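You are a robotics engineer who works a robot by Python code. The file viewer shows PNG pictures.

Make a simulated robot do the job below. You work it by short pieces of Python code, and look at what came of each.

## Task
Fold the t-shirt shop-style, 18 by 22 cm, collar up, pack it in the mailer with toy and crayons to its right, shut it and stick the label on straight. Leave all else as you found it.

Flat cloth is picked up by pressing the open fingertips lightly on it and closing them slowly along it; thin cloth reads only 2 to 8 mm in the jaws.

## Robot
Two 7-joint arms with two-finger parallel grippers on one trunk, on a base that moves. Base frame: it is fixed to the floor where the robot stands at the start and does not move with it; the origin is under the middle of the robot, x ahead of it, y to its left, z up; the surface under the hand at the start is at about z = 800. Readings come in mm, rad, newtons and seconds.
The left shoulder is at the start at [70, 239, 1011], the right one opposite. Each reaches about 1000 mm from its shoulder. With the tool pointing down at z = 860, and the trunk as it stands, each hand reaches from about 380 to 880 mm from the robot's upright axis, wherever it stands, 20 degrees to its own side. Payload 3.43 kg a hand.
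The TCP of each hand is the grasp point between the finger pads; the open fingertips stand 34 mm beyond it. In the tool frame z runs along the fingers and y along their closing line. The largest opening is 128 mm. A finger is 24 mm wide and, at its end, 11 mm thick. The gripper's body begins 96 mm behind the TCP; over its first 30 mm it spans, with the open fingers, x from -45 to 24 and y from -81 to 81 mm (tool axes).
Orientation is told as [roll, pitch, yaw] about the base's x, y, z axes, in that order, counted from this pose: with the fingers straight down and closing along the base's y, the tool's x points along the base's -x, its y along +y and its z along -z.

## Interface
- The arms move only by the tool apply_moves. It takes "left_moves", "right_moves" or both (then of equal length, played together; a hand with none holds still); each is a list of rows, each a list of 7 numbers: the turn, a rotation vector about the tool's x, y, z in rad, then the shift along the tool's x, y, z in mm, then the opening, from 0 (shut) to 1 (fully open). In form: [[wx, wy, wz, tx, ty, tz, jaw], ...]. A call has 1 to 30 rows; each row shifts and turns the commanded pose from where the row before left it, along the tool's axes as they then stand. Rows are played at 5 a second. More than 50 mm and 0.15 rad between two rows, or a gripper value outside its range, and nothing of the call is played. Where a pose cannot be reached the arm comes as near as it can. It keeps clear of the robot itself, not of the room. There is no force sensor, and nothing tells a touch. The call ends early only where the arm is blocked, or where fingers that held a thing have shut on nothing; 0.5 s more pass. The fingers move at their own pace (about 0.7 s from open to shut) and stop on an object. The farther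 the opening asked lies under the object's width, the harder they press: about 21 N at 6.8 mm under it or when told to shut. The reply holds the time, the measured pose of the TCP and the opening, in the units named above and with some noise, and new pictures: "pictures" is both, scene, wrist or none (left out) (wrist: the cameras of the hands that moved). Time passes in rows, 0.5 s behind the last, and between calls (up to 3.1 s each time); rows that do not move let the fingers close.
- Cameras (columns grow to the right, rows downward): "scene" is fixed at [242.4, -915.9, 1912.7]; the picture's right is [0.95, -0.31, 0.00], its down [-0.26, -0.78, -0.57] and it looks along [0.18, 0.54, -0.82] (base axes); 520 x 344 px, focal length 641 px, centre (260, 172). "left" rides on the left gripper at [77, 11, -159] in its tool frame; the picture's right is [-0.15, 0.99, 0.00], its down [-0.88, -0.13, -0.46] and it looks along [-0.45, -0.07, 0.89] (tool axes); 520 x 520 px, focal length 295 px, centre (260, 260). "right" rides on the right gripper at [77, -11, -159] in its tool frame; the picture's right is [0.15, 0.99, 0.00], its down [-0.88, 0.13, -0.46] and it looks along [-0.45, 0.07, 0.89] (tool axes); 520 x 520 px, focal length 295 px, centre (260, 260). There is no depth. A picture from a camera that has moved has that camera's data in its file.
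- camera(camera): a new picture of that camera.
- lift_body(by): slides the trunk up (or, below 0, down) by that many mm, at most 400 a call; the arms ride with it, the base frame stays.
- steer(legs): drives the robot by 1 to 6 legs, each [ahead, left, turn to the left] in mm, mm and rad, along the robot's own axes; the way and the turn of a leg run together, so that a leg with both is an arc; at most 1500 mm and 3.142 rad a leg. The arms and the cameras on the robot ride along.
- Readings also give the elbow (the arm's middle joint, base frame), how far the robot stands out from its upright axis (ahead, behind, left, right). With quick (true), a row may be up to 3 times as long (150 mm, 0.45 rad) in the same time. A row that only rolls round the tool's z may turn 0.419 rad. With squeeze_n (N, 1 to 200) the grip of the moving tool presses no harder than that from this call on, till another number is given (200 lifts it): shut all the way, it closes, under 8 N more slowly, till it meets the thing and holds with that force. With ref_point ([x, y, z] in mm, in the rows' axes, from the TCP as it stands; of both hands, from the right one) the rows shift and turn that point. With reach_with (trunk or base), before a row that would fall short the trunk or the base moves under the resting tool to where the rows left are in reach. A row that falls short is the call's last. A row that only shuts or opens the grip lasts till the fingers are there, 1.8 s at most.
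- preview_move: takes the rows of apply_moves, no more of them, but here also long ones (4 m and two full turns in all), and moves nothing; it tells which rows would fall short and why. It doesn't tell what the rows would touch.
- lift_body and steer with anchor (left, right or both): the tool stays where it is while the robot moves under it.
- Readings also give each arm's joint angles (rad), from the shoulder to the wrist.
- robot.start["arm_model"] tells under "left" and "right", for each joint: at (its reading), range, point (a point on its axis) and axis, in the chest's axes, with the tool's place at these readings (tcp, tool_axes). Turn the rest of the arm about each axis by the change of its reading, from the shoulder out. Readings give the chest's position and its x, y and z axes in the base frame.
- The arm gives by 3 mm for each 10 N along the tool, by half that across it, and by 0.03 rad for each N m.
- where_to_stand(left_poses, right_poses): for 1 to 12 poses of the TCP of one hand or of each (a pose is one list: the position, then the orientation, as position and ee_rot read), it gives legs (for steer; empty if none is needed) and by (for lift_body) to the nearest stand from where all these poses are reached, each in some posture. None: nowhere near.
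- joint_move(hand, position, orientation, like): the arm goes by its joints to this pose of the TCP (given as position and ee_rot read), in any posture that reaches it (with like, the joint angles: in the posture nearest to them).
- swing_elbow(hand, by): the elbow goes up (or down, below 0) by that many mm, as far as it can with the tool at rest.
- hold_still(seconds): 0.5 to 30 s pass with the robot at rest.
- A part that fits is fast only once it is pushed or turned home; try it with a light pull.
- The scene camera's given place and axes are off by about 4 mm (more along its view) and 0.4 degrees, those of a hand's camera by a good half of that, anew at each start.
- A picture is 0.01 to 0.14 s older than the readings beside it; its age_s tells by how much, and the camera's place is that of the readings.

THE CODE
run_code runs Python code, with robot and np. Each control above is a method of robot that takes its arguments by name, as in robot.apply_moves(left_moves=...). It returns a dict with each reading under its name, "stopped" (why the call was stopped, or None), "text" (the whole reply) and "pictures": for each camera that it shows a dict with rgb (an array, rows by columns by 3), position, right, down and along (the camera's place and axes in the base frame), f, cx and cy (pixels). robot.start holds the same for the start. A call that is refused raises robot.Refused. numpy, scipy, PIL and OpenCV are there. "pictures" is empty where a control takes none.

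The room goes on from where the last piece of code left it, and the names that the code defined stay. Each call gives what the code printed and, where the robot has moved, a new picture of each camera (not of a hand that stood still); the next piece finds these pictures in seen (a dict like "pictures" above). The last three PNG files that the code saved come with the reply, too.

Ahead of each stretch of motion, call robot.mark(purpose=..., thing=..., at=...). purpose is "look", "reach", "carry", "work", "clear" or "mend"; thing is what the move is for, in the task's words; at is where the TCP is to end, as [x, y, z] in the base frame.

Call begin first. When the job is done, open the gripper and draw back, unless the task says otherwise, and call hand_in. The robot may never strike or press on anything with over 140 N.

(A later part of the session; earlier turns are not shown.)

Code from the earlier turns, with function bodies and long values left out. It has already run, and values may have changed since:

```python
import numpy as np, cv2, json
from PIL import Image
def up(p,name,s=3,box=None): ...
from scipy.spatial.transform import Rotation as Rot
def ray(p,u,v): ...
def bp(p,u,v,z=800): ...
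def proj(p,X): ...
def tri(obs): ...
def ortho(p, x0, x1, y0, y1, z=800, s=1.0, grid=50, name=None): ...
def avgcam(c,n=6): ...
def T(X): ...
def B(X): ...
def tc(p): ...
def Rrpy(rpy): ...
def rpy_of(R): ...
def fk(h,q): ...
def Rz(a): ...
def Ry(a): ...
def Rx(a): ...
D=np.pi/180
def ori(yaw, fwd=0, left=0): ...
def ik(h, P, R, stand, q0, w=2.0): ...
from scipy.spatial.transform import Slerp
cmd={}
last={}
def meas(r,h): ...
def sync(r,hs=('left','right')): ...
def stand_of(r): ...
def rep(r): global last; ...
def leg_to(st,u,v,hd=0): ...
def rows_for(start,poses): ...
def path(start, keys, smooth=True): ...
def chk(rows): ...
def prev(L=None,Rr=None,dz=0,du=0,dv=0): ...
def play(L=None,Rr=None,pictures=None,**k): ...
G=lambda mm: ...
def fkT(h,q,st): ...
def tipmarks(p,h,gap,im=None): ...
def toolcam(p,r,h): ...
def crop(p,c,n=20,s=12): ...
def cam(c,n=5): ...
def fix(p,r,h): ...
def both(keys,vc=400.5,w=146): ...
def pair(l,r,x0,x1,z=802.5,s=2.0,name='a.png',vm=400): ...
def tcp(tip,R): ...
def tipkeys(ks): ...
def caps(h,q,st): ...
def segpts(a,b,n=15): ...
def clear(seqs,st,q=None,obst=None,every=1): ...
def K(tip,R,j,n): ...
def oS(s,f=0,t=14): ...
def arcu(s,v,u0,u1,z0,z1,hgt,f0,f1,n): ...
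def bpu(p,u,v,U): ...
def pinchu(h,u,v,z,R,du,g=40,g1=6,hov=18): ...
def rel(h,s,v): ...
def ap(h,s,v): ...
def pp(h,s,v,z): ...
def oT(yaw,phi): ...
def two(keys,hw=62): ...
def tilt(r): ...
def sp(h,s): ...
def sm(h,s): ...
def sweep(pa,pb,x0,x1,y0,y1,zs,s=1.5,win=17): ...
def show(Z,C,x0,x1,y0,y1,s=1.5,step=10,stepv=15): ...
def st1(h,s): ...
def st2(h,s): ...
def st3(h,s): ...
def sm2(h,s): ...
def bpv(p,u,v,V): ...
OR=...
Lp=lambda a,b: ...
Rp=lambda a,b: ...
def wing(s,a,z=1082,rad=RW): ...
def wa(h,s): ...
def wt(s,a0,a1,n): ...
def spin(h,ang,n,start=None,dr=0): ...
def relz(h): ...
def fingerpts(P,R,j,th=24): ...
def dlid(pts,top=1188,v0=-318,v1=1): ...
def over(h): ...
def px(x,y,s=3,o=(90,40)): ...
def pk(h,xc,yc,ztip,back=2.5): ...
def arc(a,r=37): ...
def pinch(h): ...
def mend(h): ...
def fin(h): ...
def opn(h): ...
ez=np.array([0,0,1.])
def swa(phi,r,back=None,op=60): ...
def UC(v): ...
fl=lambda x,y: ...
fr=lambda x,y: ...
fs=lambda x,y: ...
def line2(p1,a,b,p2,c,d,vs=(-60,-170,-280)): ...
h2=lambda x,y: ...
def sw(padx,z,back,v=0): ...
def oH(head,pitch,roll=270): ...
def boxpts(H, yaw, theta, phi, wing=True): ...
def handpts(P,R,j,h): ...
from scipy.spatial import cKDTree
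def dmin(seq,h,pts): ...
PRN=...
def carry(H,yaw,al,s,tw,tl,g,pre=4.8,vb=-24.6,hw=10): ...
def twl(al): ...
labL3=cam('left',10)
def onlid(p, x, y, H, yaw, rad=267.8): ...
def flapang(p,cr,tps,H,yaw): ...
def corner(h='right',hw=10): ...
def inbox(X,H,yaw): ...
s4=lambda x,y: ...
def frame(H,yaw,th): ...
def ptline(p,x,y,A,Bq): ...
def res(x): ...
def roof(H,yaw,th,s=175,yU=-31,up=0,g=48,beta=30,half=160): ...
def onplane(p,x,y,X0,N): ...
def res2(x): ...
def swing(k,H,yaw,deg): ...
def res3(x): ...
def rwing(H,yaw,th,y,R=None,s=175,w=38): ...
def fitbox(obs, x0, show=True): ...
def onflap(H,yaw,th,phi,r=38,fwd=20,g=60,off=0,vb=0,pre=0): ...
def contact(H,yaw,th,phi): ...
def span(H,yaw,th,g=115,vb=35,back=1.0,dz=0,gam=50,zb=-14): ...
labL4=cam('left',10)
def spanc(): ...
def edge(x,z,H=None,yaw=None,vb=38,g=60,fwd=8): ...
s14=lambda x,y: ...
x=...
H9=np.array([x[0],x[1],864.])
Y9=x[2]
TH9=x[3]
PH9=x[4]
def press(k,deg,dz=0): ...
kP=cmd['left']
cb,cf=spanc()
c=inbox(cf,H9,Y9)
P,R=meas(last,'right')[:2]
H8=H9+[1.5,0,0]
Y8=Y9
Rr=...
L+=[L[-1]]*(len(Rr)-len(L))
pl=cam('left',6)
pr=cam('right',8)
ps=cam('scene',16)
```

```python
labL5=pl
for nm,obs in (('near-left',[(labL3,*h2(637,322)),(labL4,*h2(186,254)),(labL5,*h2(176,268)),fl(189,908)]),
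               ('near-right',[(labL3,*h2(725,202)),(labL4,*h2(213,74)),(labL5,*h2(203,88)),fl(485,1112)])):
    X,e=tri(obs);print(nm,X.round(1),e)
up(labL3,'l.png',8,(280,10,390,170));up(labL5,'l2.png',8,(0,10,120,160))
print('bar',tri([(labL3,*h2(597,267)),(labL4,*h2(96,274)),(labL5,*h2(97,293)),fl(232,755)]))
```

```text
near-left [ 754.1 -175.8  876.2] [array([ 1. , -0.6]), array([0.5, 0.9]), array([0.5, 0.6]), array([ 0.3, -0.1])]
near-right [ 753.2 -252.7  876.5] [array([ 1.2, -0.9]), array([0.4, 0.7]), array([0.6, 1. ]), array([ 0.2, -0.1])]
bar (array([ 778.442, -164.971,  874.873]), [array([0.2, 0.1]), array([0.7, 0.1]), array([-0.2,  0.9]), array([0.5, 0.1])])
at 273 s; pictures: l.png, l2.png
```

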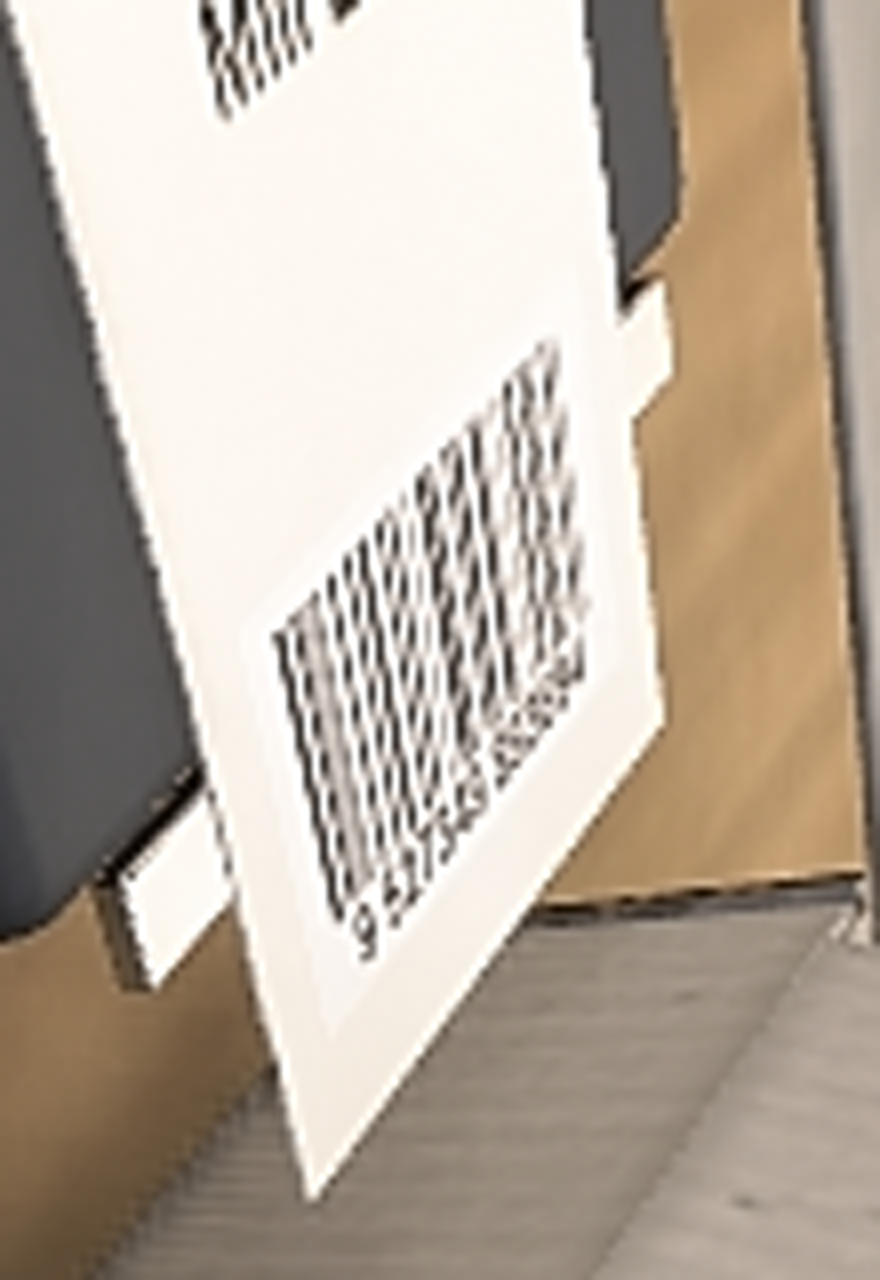

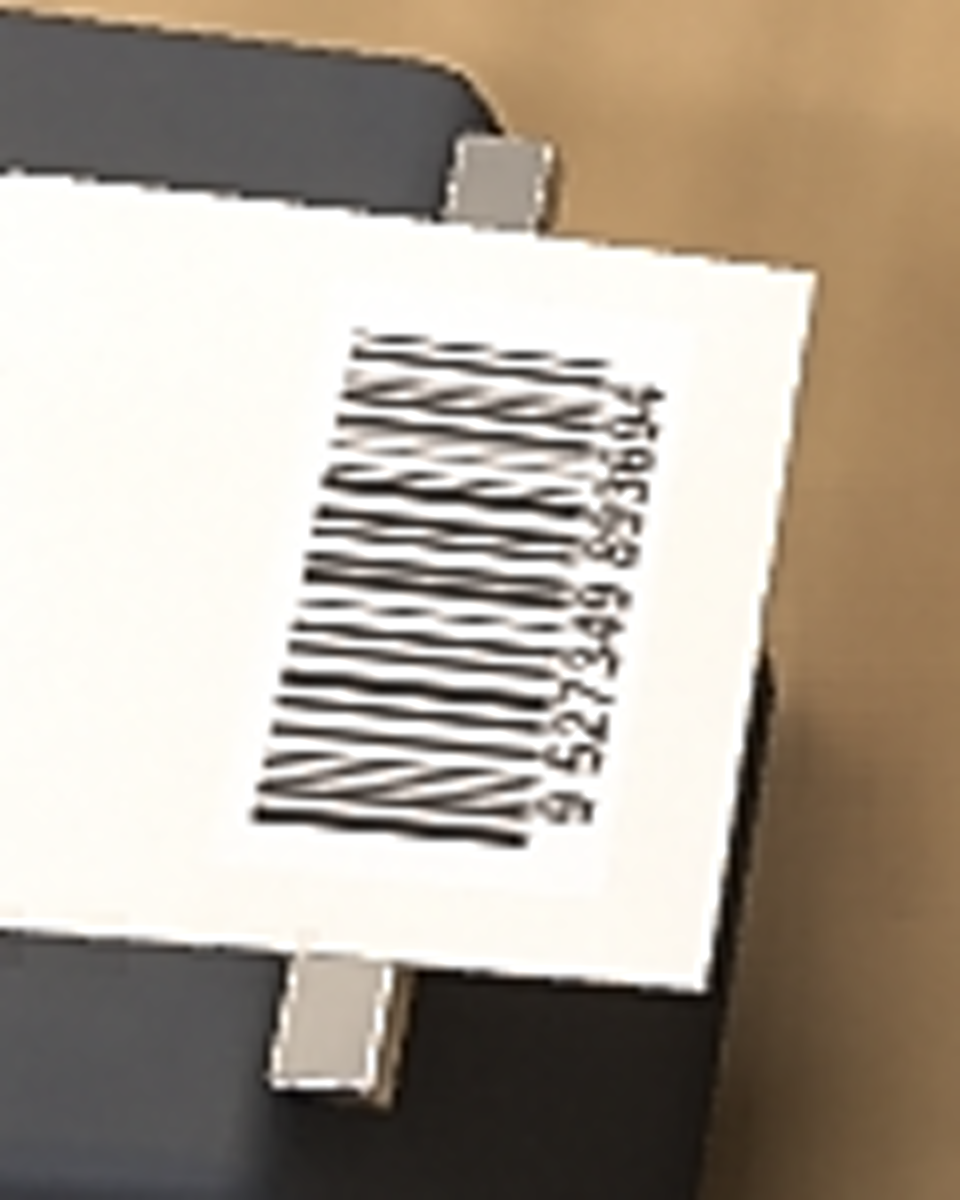

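```python
RL=oH(-90.6,5.5);kL=cmd['left'];Rm=Slerp([0,1],Rot.from_matrix([kL[1],RL]))
print(np.degrees(Rot.from_matrix(RL@kL[1].T).magnitude()).round())
L=path(kL,[(kL[0]+[10,0,28],Rm(.08).as_matrix(),G(105),2),K((715,-95,925),Rm(.5).as_matrix(),G(60),5),K((760,-120,897),Rm(.85).as_matrix(),G(30),4),K((762,-152,882),RL,G(26),4)])
Rr=path(cmd['right'],[(*edge(235,-4,vb=10,g=80,fwd=0),4),(None,None,None,11)],smooth=False)
prev(L,Rr);BX=boxpts(H8,Y8,0,90);print(dmin(L,'left',BX),dmin(L,'left',PRN),[int(handpts(*k,'left')[:,2].min()) for k in L])
st=stand_of(last);q=clear({'left':L,'right':Rr},st,obst=OR,every=4);print(q)
c=caps('left',q['left'],st);print({n_:(int(cKDTree(BX).query(segpts(a_[0],a_[1]))[0].min()-a_[2]),int(min(a_[0][2],a_[1][2])-a_[2])) for n_,a_ in c.items()})
qq=q['left']
for tip,R in (((762,-196,879.5),RL),((700,-150,930),RL),((500,-103,885),oH(-86,5.5))):
    for i in range(2): qq,e,p=ik('left',tcp(tip,R),R,st,qq,w=5)
    print(qq.round(2),round(e,1),p[3].round())
```

```text
84.0
{'left_moves': (15, (np.float64(18.8), np.float64(0.129))), 'right_moves': (15, (np.float64(2.5), np.float64(0.0)))} every row is in reach
[1, 10, 14, 20, 30, 39, 48, 54, 58, 62, 56, 51, 46, 41, 36] [81, 80, 82, 83, 86, 85, 82, 75, 63, 52, 43, 36, 28, 21, 15] [861, 870, 873, 877, 880, 884, 887, 883, 865, 848, 835, 828, 821, 817, 813]
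0 arms 93.0 ('body', 'cam') obst 230.0 ('right', 'upper') ik [0. 0.] elb [ 473.  332. 1158.] [ 494. -427. 1318.]
4 arms 152.0 ('body', 'cam') obst 227.0 ('right', 'upper') ik [0. 0.] elb [ 474.  320. 1128.] [ 496. -425. 1313.]
8 arms 220.0 ('fing', 'cam') obst 227.0 ('right', 'upper') ik [0. 0.] elb [ 481.  269. 1080.] [ 496. -425. 1313.]
12 arms 219.0 ('upper', 'body') obst 227.0 ('right', 'upper') ik [0. 0.] elb [ 473.  236. 1036.] [ 496. -425. 1313.]
14 arms 215.0 ('upper', 'body') obst 227.0 ('right', 'upper') ik [0. 0.] elb [ 469.  232. 1023.] [ 496. -425. 1313.]
{'left': array([ 1.109,  0.28 , -1.434,  0.729, -0.253,  1.107, -0.311]), 'right': array([ 1.865,  0.277, -2.153,  2.216, -1.632,  1.003,  1.794])}
{'upper': (207, 965), 'fore': (73, 857), 'wrist': (47, 854), 'body': (50, 804), 'motor': (37, 868), 'cam': (101, 887), 'fing': (51, 861)}
[ 1.11  0.2  -1.44  0.69 -0.26  1.07 -0.31] 0.0 [ 473.  199. 1021.]
[ 1.12  0.5  -1.46  1.24 -0.26  0.82 -0.21] 0.0 [ 445.  320. 1040.]
[ 0.83  0.86 -1.45  1.94 -0.32  0.39 -0.36] 0.0 [ 318.  447. 1003.]
at 273 s; pictures: scene
```

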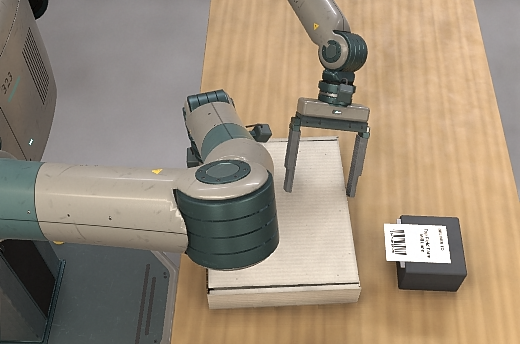

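```python
RL=oH(-90.6,6.0);Rm=Slerp([0,1],Rot.from_matrix([kL[1],RL]))
L=path(kL,[(kL[0]+[10,0,28],Rm(.08).as_matrix(),G(105),2),K((715,-95,925),Rm(.5).as_matrix(),G(60),5),K((760,-120,897),Rm(.85).as_matrix(),G(30),4),K((762,-156,882),RL,G(26),4)])
robot.mark(purpose='work',thing='mailer lid',at=B(Rr[-1][0]).tolist())
r=play(L,Rr)
pl=cam('left',8);pr=cam('right',8); ps=cam('scene',12);print(tilt(last))
up(pl,'l.png',2);up(pr,'r.png',2); up(ps,'s.png',4,(180,60,480,330))
```

```text
t 276.6 stopped: None stand [  22.415  -97.389    0.001 1205.7  ]
  left [ 762.4 -122.6  887. ] err [ 0.  -0.5  1.4] rot err [ 0.003 -0.003 -0.002] gap 26.6 elbow [ 466.  235. 1025.] q [ 1.11  0.29 -1.42  0.77 -0.28  1.08 -0.29]
  right [ 442.9 -147.4  895.8] err [-0.4 -2.1  1.8] rot err [ 0.    -0.003  0.004] gap 80.0 elbow [ 493. -428. 1315.] q [ 1.87  0.28 -2.15  2.23 -1.64  1.01  1.8 ]
[4.3 0.2]
at 277 s; pictures: scene, right, left, l.png, r.png, s.png
```

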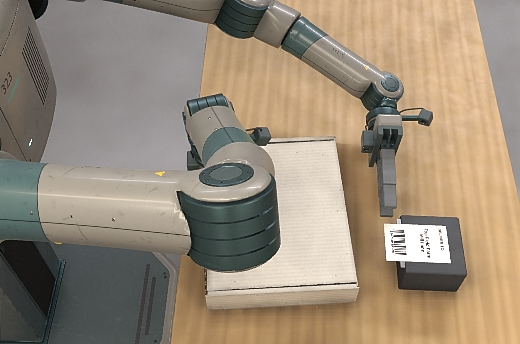

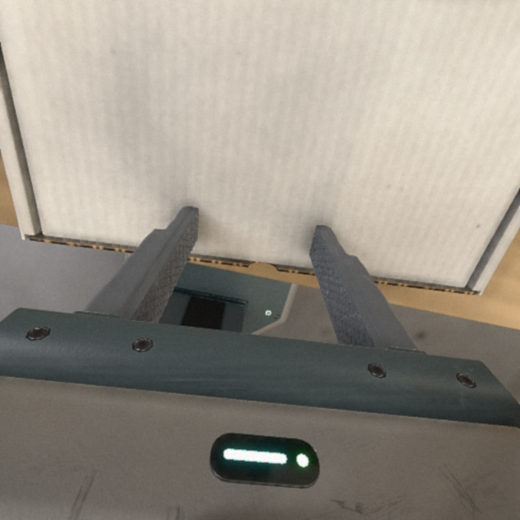

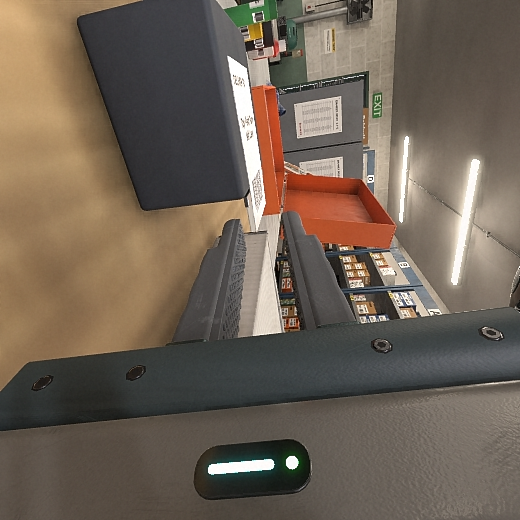

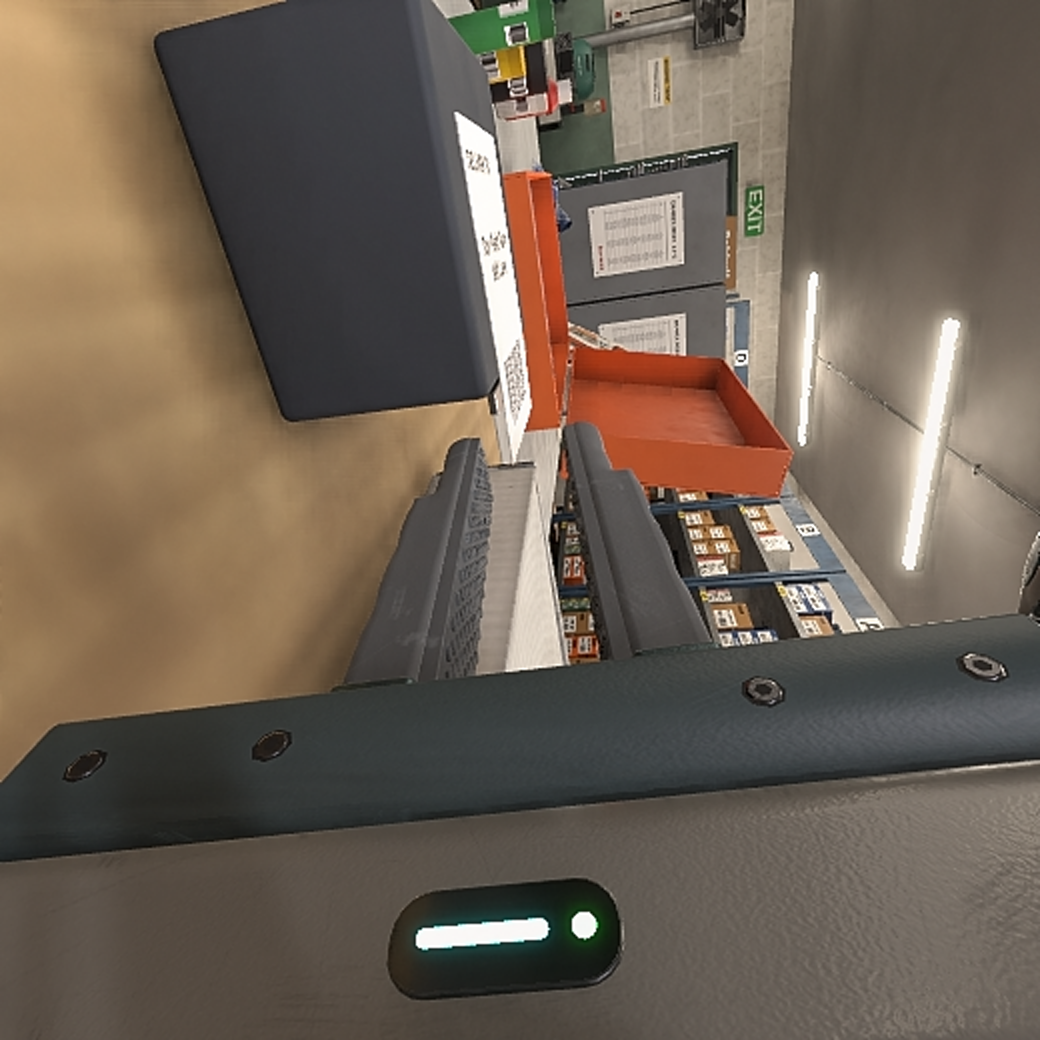

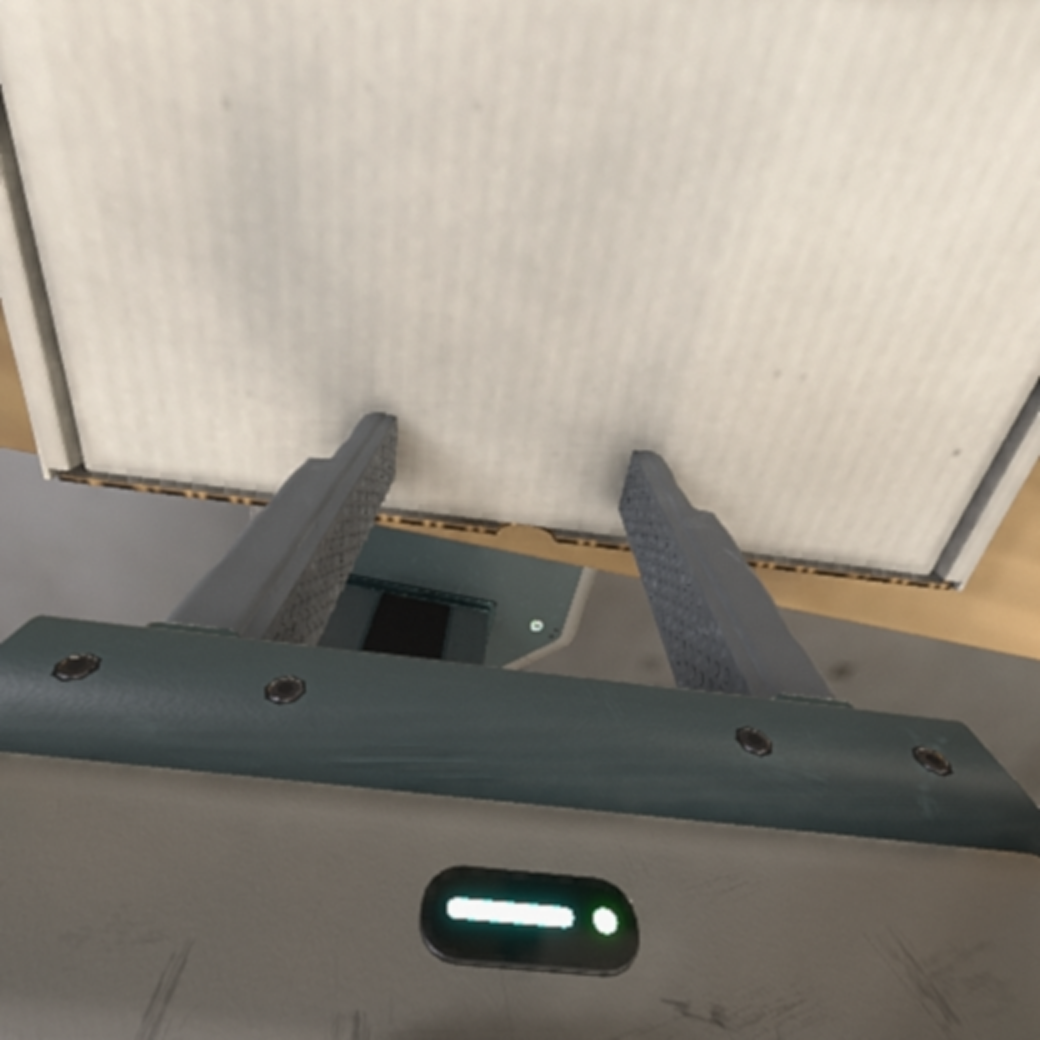

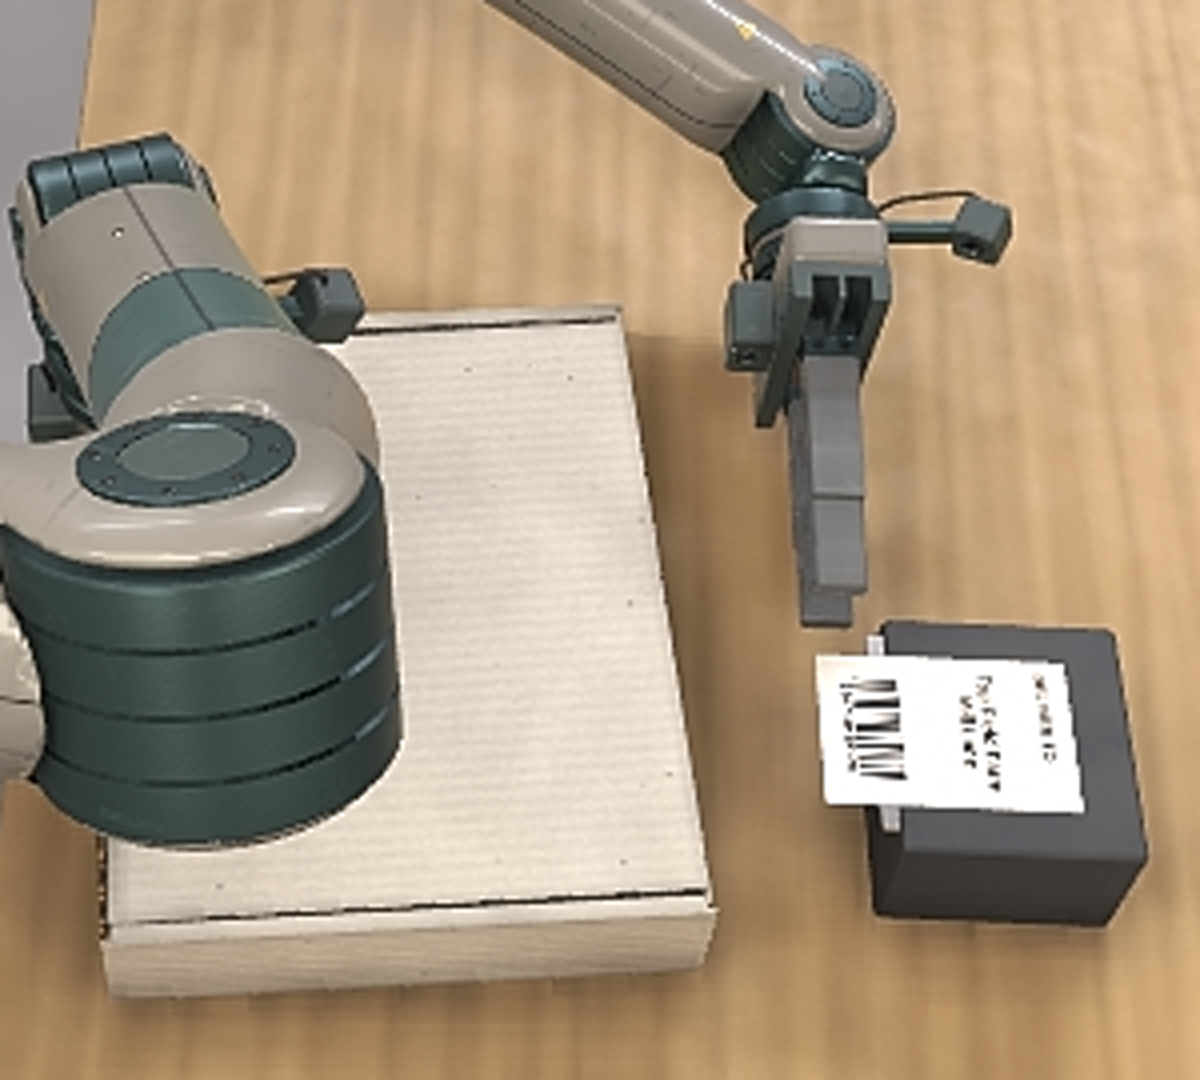

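```python
print('near-left',bpv(pl,*h2(511.5,462),-176).round(1),'far-left',bpv(pl,*h2(455,112),-177.5).round(1),'near-right',bpv(pl,*h2(531,408),-253).round(1),'bar',bpv(pl,*h2(497,413),-165).round(1))
P,R=meas(last,'left')[:2];print((P+34*R[:,2]).round(1))
im=cv2.resize(pl['rgb'][170:260,210:320],None,fx=10,fy=10,interpolation=cv2.INTER_CUBIC)
for X in [P+R@np.array([12,s*13.3,34]) for s in (1,-1)]+[P+R@np.array([-12,s*13.3,34]) for s in (1,-1)]+[[754,-176,876.3],[778.4,-165,874.9]]:
    x_,y_=(proj(pl,X)-[210,170])*10;cv2.circle(im,(int(x_),int(y_)),4,(0,255,0),-1)
Image.fromarray(im).save('l.png')
```

```text
near-left [ 754.7 -176.   874.5] far-left [ 868.5 -177.5  875.4] near-right [ 751.4 -253.   874.8] bar [ 778.2 -165.   874.4]
[ 762.  -156.4  883.3]
at 277 s; pictures: l.png
```

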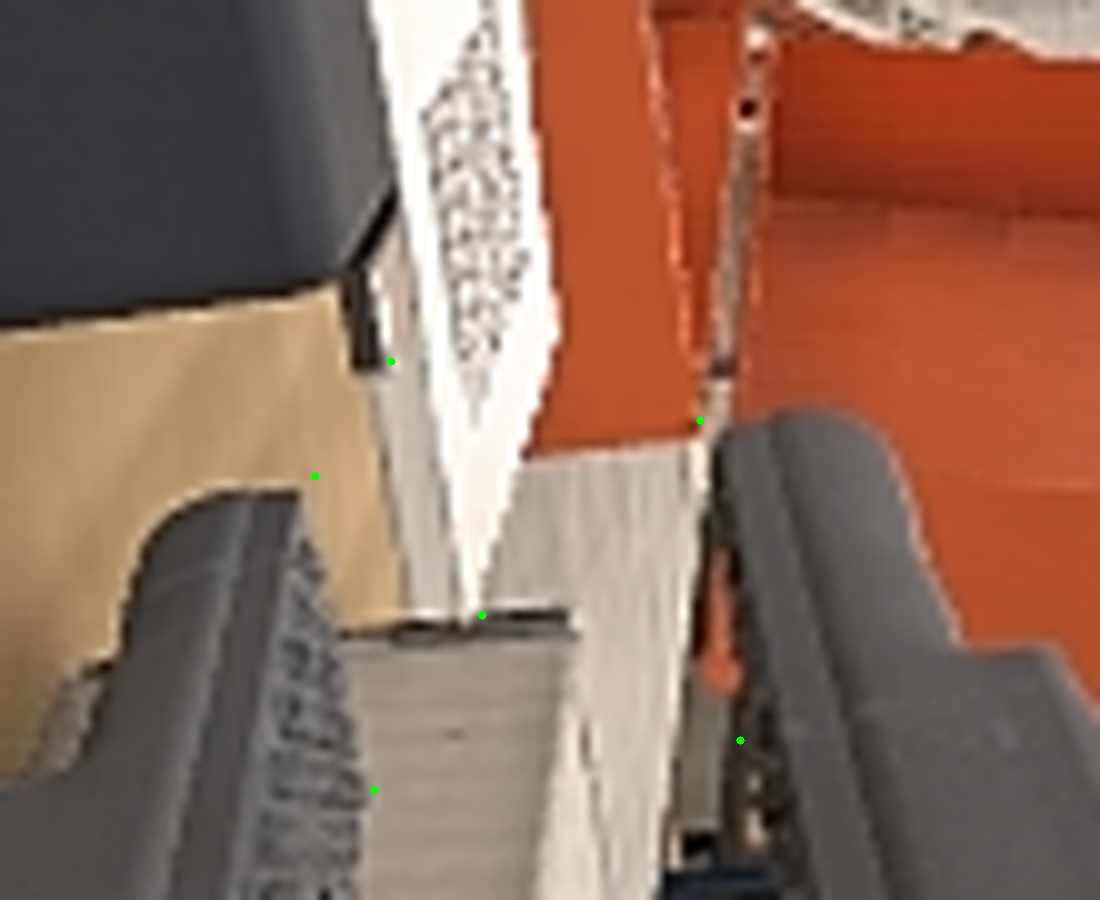

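```python
L=path(cmd['left'],[K((761.5,-178,878.5),RL,G(22),2),K((761.5,-195,877.3),RL,G(18),2),(None,None,0,3),(None,None,None,2)],smooth=False)
RP=Rz(Y8*D)@ori(180,0)
Rr=path(cmd['right'],[(cmd['right'][0]+[2,0,25],None,G(70),2),K((540,-185,960),RP,G(30),5),(None,None,None,2)])
prev(L,Rr)
robot.mark(purpose='reach',thing='label',at=B(L[-1][0]).tolist())
r=play(L,Rr)
pl=cam('left',8);pr=cam('right',8); ps=cam('scene',12);print(tilt(last))
up(pl,'l.png',4,(150,30,380,290));up(pr,'r.png',2); up(ps,'s.png',4,(180,60,480,330))
```

```text
{'left_moves': (9, (np.float64(11.1), np.float64(0.0))), 'right_moves': (9, (np.float64(35.5), np.float64(0.0)))} every row is in reach
t 279.1 stopped: None stand [  22.518  -97.671    0.001 1206.5  ]
  left [ 761.9 -161.4  881.8] err [ 0.  -0.2  0.9] rot err [ 0.    -0.    -0.005] gap 0.0 elbow [ 470.  203. 1022.] q [ 1.11  0.22 -1.42  0.72 -0.29  1.06 -0.3 ]
  right [ 539.6 -186.7  993.7] err [-0.4 -1.7 -0.3] rot err [0.    0.    0.006] gap 29.8 elbow [ 456. -488. 1366.] q [ 2.02  0.43 -2.07  2.01 -1.31  1.14  1.34]
[4.5 0. ]
at 279 s; pictures: scene, right, left, l.png, r.png, s.png
```

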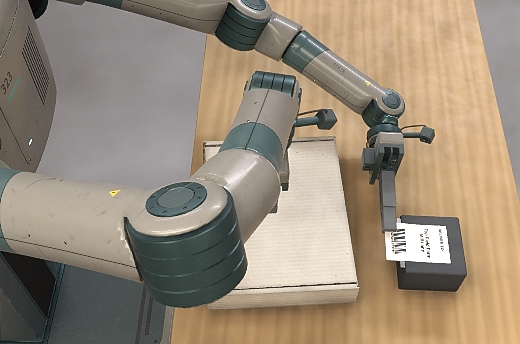

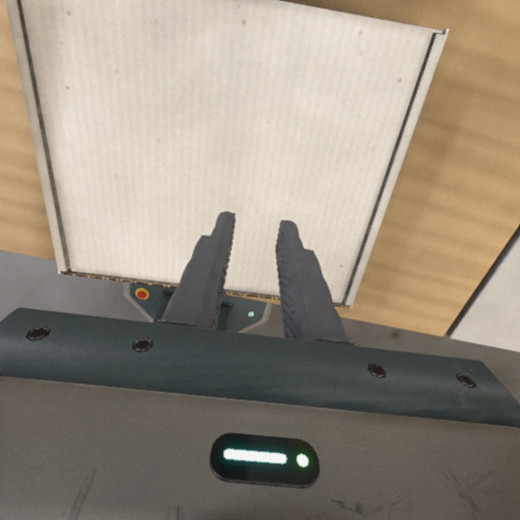

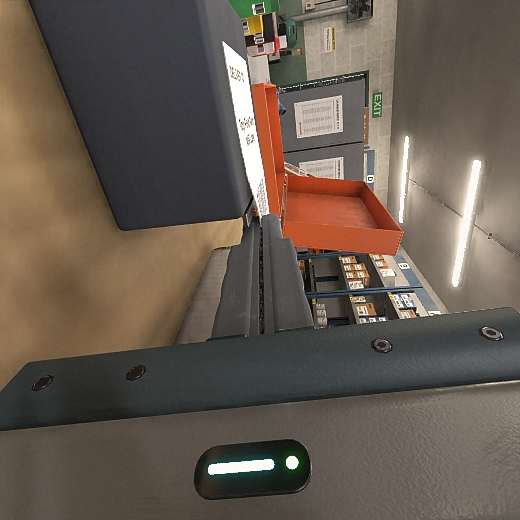

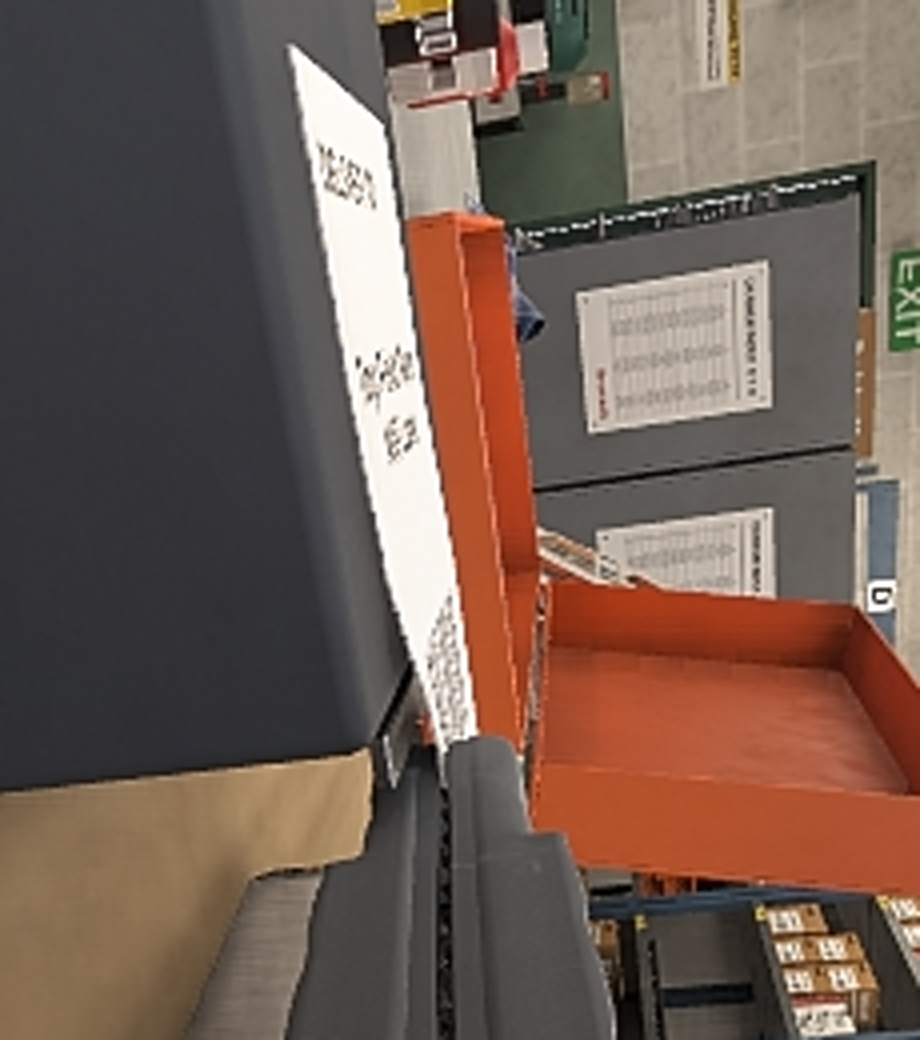

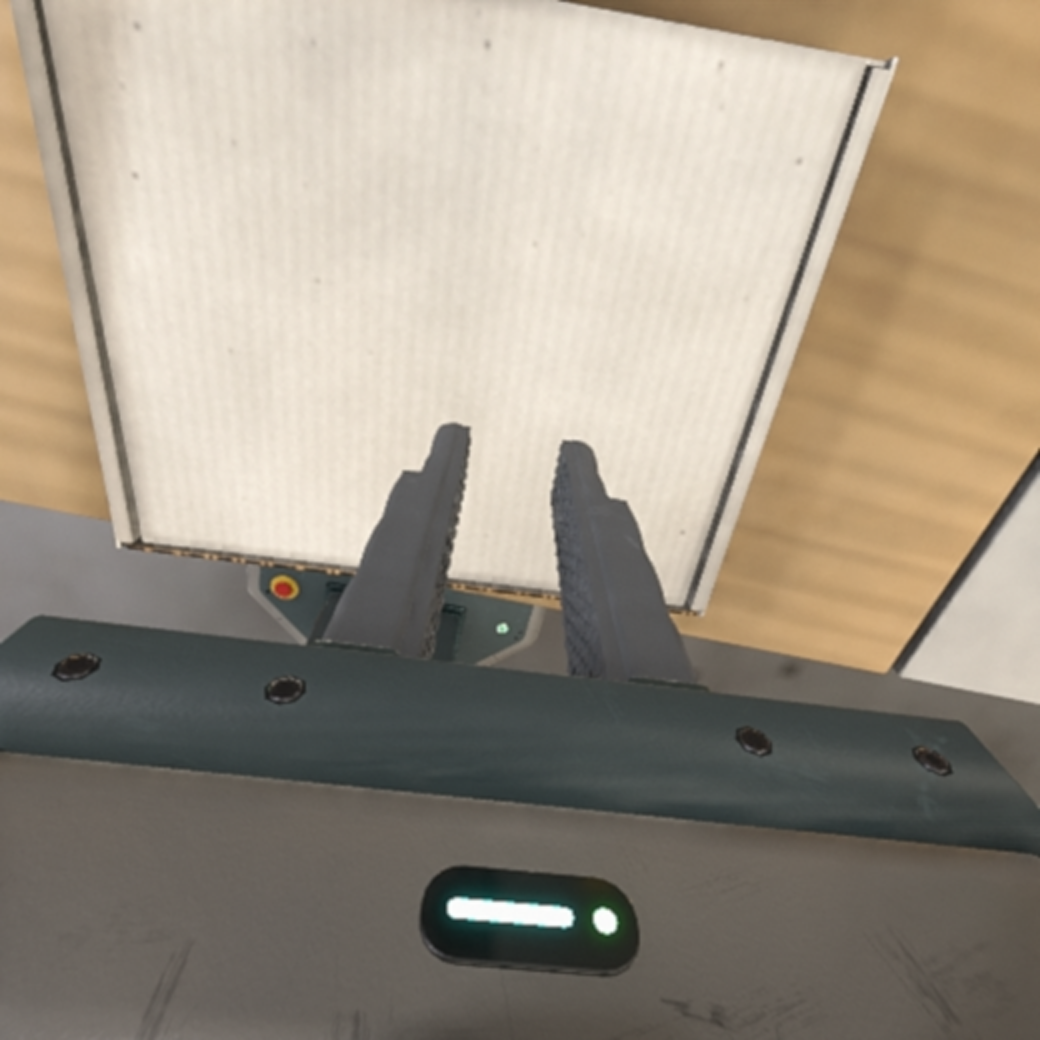

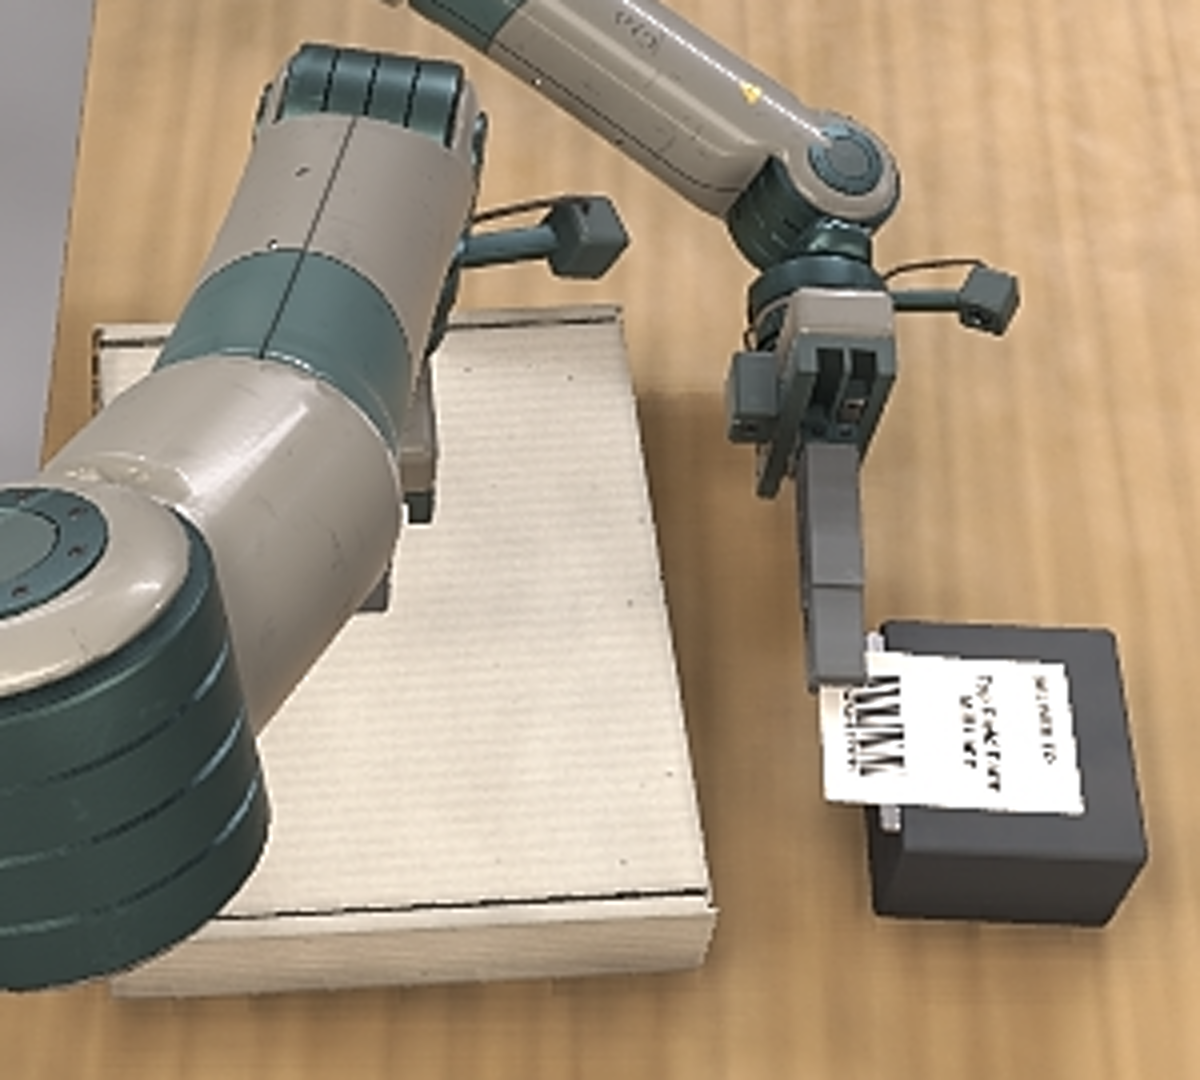

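```python
lidpic=pr
kG=cmd['left'];E0=kG[0]+kG[1]@np.array([12,0,25.])
def peel(ell,roll,tp=35,up_=0):
    Q=Rot.from_rotvec(kG[1][:,2]*(-roll*D)).as_matrix()
    E=E0+np.array([ell*(1-np.cos(tp*D)),0,ell*np.sin(tp*D)+up_])
    return (E+Q@(kG[0]-E0),Q@kG[1],0)
L=[peel(e,r_) for e,r_ in ((5,3),(12,7),(20,11),(29,15),(38,18),(47,21),(55,23))]
print(L[-1][1][:,0].round(2),[int(handpts(*k,'left')[:,2].min()) for k in L]);prev(L)
robot.mark(purpose='work',thing='label',at=B(L[-1][0]).tolist())
r=play(L,None)
pl=cam('left',8); ps=cam('scene',12)
up(pl,'l.png',2); up(ps,'s.png',8,(360,180,480,300))
```

```text
[ 0.92  0.03 -0.39] [812, 816, 821, 826, 832, 838, 843]
{'left_moves': (7, (np.float64(6.2), np.float64(0.07)))} every row is in reach
t 281.8 stopped: None stand [  22.996  -97.817    0.001 1205.5  ]
  left [ 771.4 -162.9  918.3] err [-1.3 -1.2  1.2] rot err [-0.002 -0.003 -0.001] gap 0.0 elbow [ 481.  215. 1051.] q [ 1.19  0.24 -1.52  0.78 -0.18  1.02  0.12]
  right [ 539.7 -186.7  993.4] err [-0.3 -1.7 -0.6] rot err [0.    0.    0.006] gap 29.8 elbow [ 456. -488. 1365.] q [ 2.02  0.43 -2.07  2.01 -1.31  1.14  1.34]
at 282 s; pictures: scene, left, l.png, s.png
```

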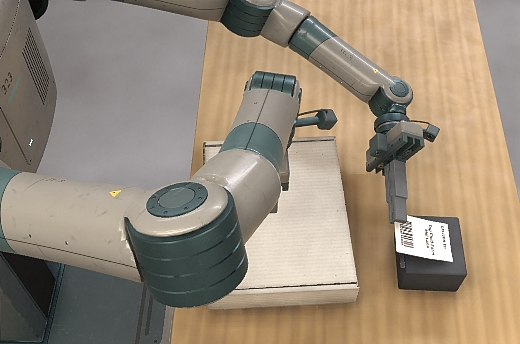

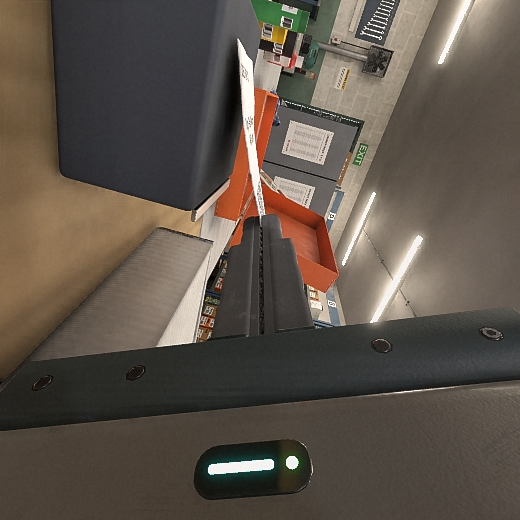

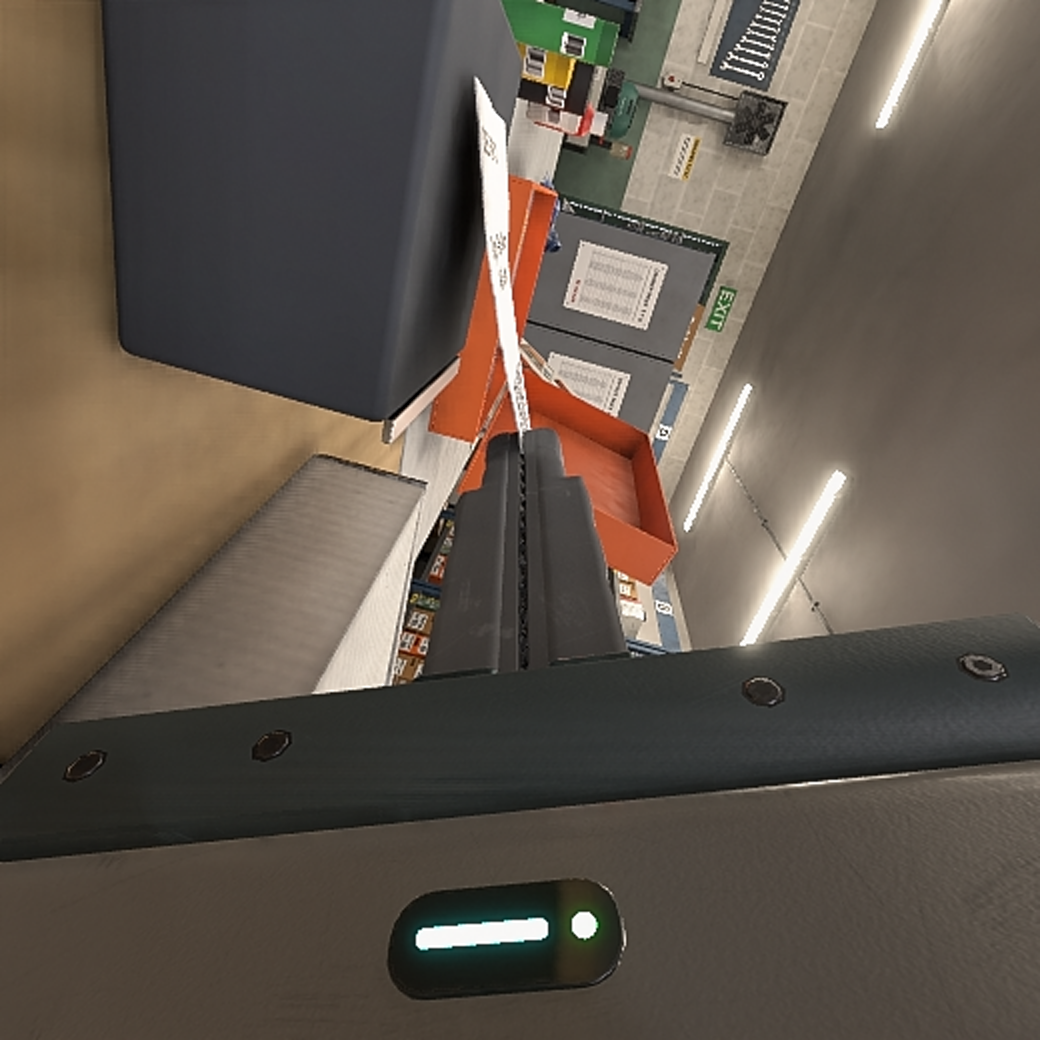

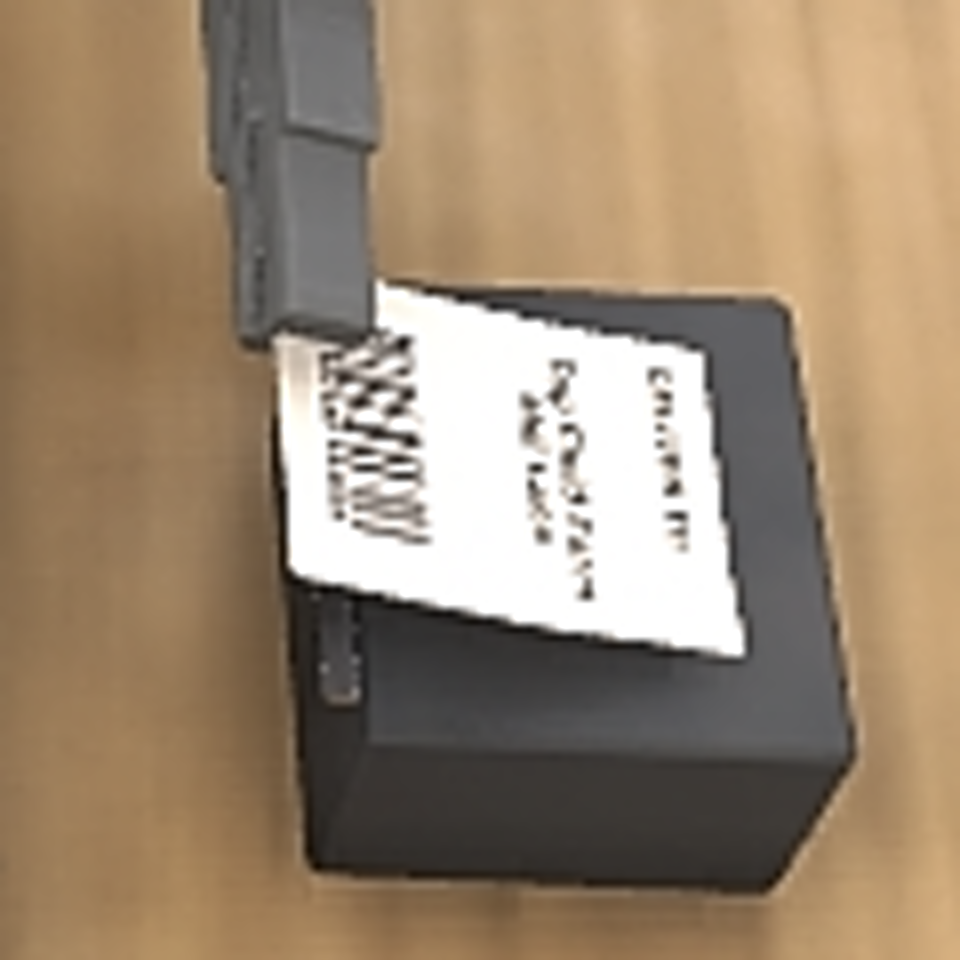

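```python
x=fitbox([(lidpic,h2(898,58),'FR',1),(lidpic,h2(706,615),'NR',1),(lidpic,h2(117,548),'NL',1),(lidpic,h2(15,0),'left',1),(lidpic,h2(600,7),'hinge',1),(lidpic,h2(820,48),'hinge',1)],[690,-136,4.5,0,90])
HB=np.array([x[0],x[1],864.]);YB=x[2];a,b,l,n=frame(HB,YB,0)
print([bp(lidpic,*h2(*q_),864).round(1) for q_ in ((898,58),(706,615),(117,548),(15,0))])
def lab(xb,yb,z,roll,dyaw=0,pitch=6):
    R0_=oH(-90+YB+dyaw,pitch);R=Rot.from_rotvec(R0_[:,2]*(-roll*D)).as_matrix()@R0_
    X=HB+a*xb+b*yb;X[2]=z
    return (tcp(X,R),R,0)
k0=cmd['left'];kT=lab(185,52,945,12)
L=path(k0,[(k0[0]+[2,0,42],peel(55,17)[1],0,4),((k0[0]+kT[0])/2+[10,0,28],peel(55,12)[1],0,5),(*kT,6)])
RP=Rz(YB*D)@ori(180,0)
Rr=path(cmd['right'],[K((555,-215,985),RP,G(20),5),(None,None,None,10)])
prev(L,Rr);BX=boxpts(HB,YB,0,90);print(dmin(L,'left',BX))
q=clear({'left':L,'right':Rr},stand_of(last),obst=OR,every=4);print(q['left'].round(2))
robot.mark(purpose='carry',thing='label',at=B(L[-1][0]).tolist())
r=play(L,Rr)
pl=cam('left',8);pr=cam('right',10); ps=cam('scene',12)
up(pl,'l.png',2);up(pr,'r.png',2); up(ps,'s.png',4,(180,60,480,330))
```

```text
[ 686.1 -136.5    5.2    0.    90. ] [1.7 1.6 0.4 1.4 0.1 0.4 2.3 0.6 0.9]
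[array([ 703.6, -304.8,  864. ]), array([ 434.9, -329.8,  864. ]), array([402.8,   9.7, 864. ]), array([643.2,  29.6, 864. ])]
{'left_moves': (15, (np.float64(36.8), np.float64(0.026))), 'right_moves': (15, (np.float64(11.5), np.float64(0.002)))} every row is in reach
[29, 39, 47, 50, 45, 39, 30, 23, 23, 22, 21, 19, 17, 17, 21]
0 arms 193.0 ('fing', 'fing') obst 231.0 ('right', 'upper') ik [0. 0.] elb [ 486.  215. 1056.] [ 456. -493. 1366.]
4 arms 175.0 ('fing', 'fing') obst 229.0 ('right', 'upper') ik [0. 0.] elb [ 485.  241. 1068.] [ 445. -513. 1371.]
8 arms 87.0 ('fing', 'fing') obst 229.0 ('right', 'upper') ik [0. 0.] elb [ 427.  366. 1060.] [ 445. -513. 1371.]
12 arms 85.0 ('fing', 'fing') obst 229.0 ('right', 'upper') ik [0. 0.] elb [ 364.  437. 1054.] [ 445. -513. 1371.]
14 arms 112.0 ('fing', 'fing') obst 229.0 ('right', 'upper') ik [0. 0.] elb [ 329.  463. 1047.] [ 445. -513. 1371.]
[ 0.98  0.91 -1.51  2.09 -0.29  0.28 -0.06]
t 286.1 stopped: None stand [  21.835  -96.961    0.001 1205.6  ]
  left [493.4 -67.9 949. ] err [-0.7 -0.2  0.4] rot err [-0.001 -0.007  0.002] gap 0.0 elbow [ 325.  463. 1047.] q [ 0.97  0.92 -1.5   2.09 -0.3   0.28 -0.06]
  right [ 554.7 -215.9 1018.7] err [-0.3 -0.9 -0.3] rot err [0.002 0.003 0.001] gap 19.8 elbow [ 441. -517. 1371.] q [ 2.05  0.5  -2.06  1.98 -1.26  1.2   1.23]
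at 286 s; pictures: scene, right, left, l.png, r.png, s.png
```

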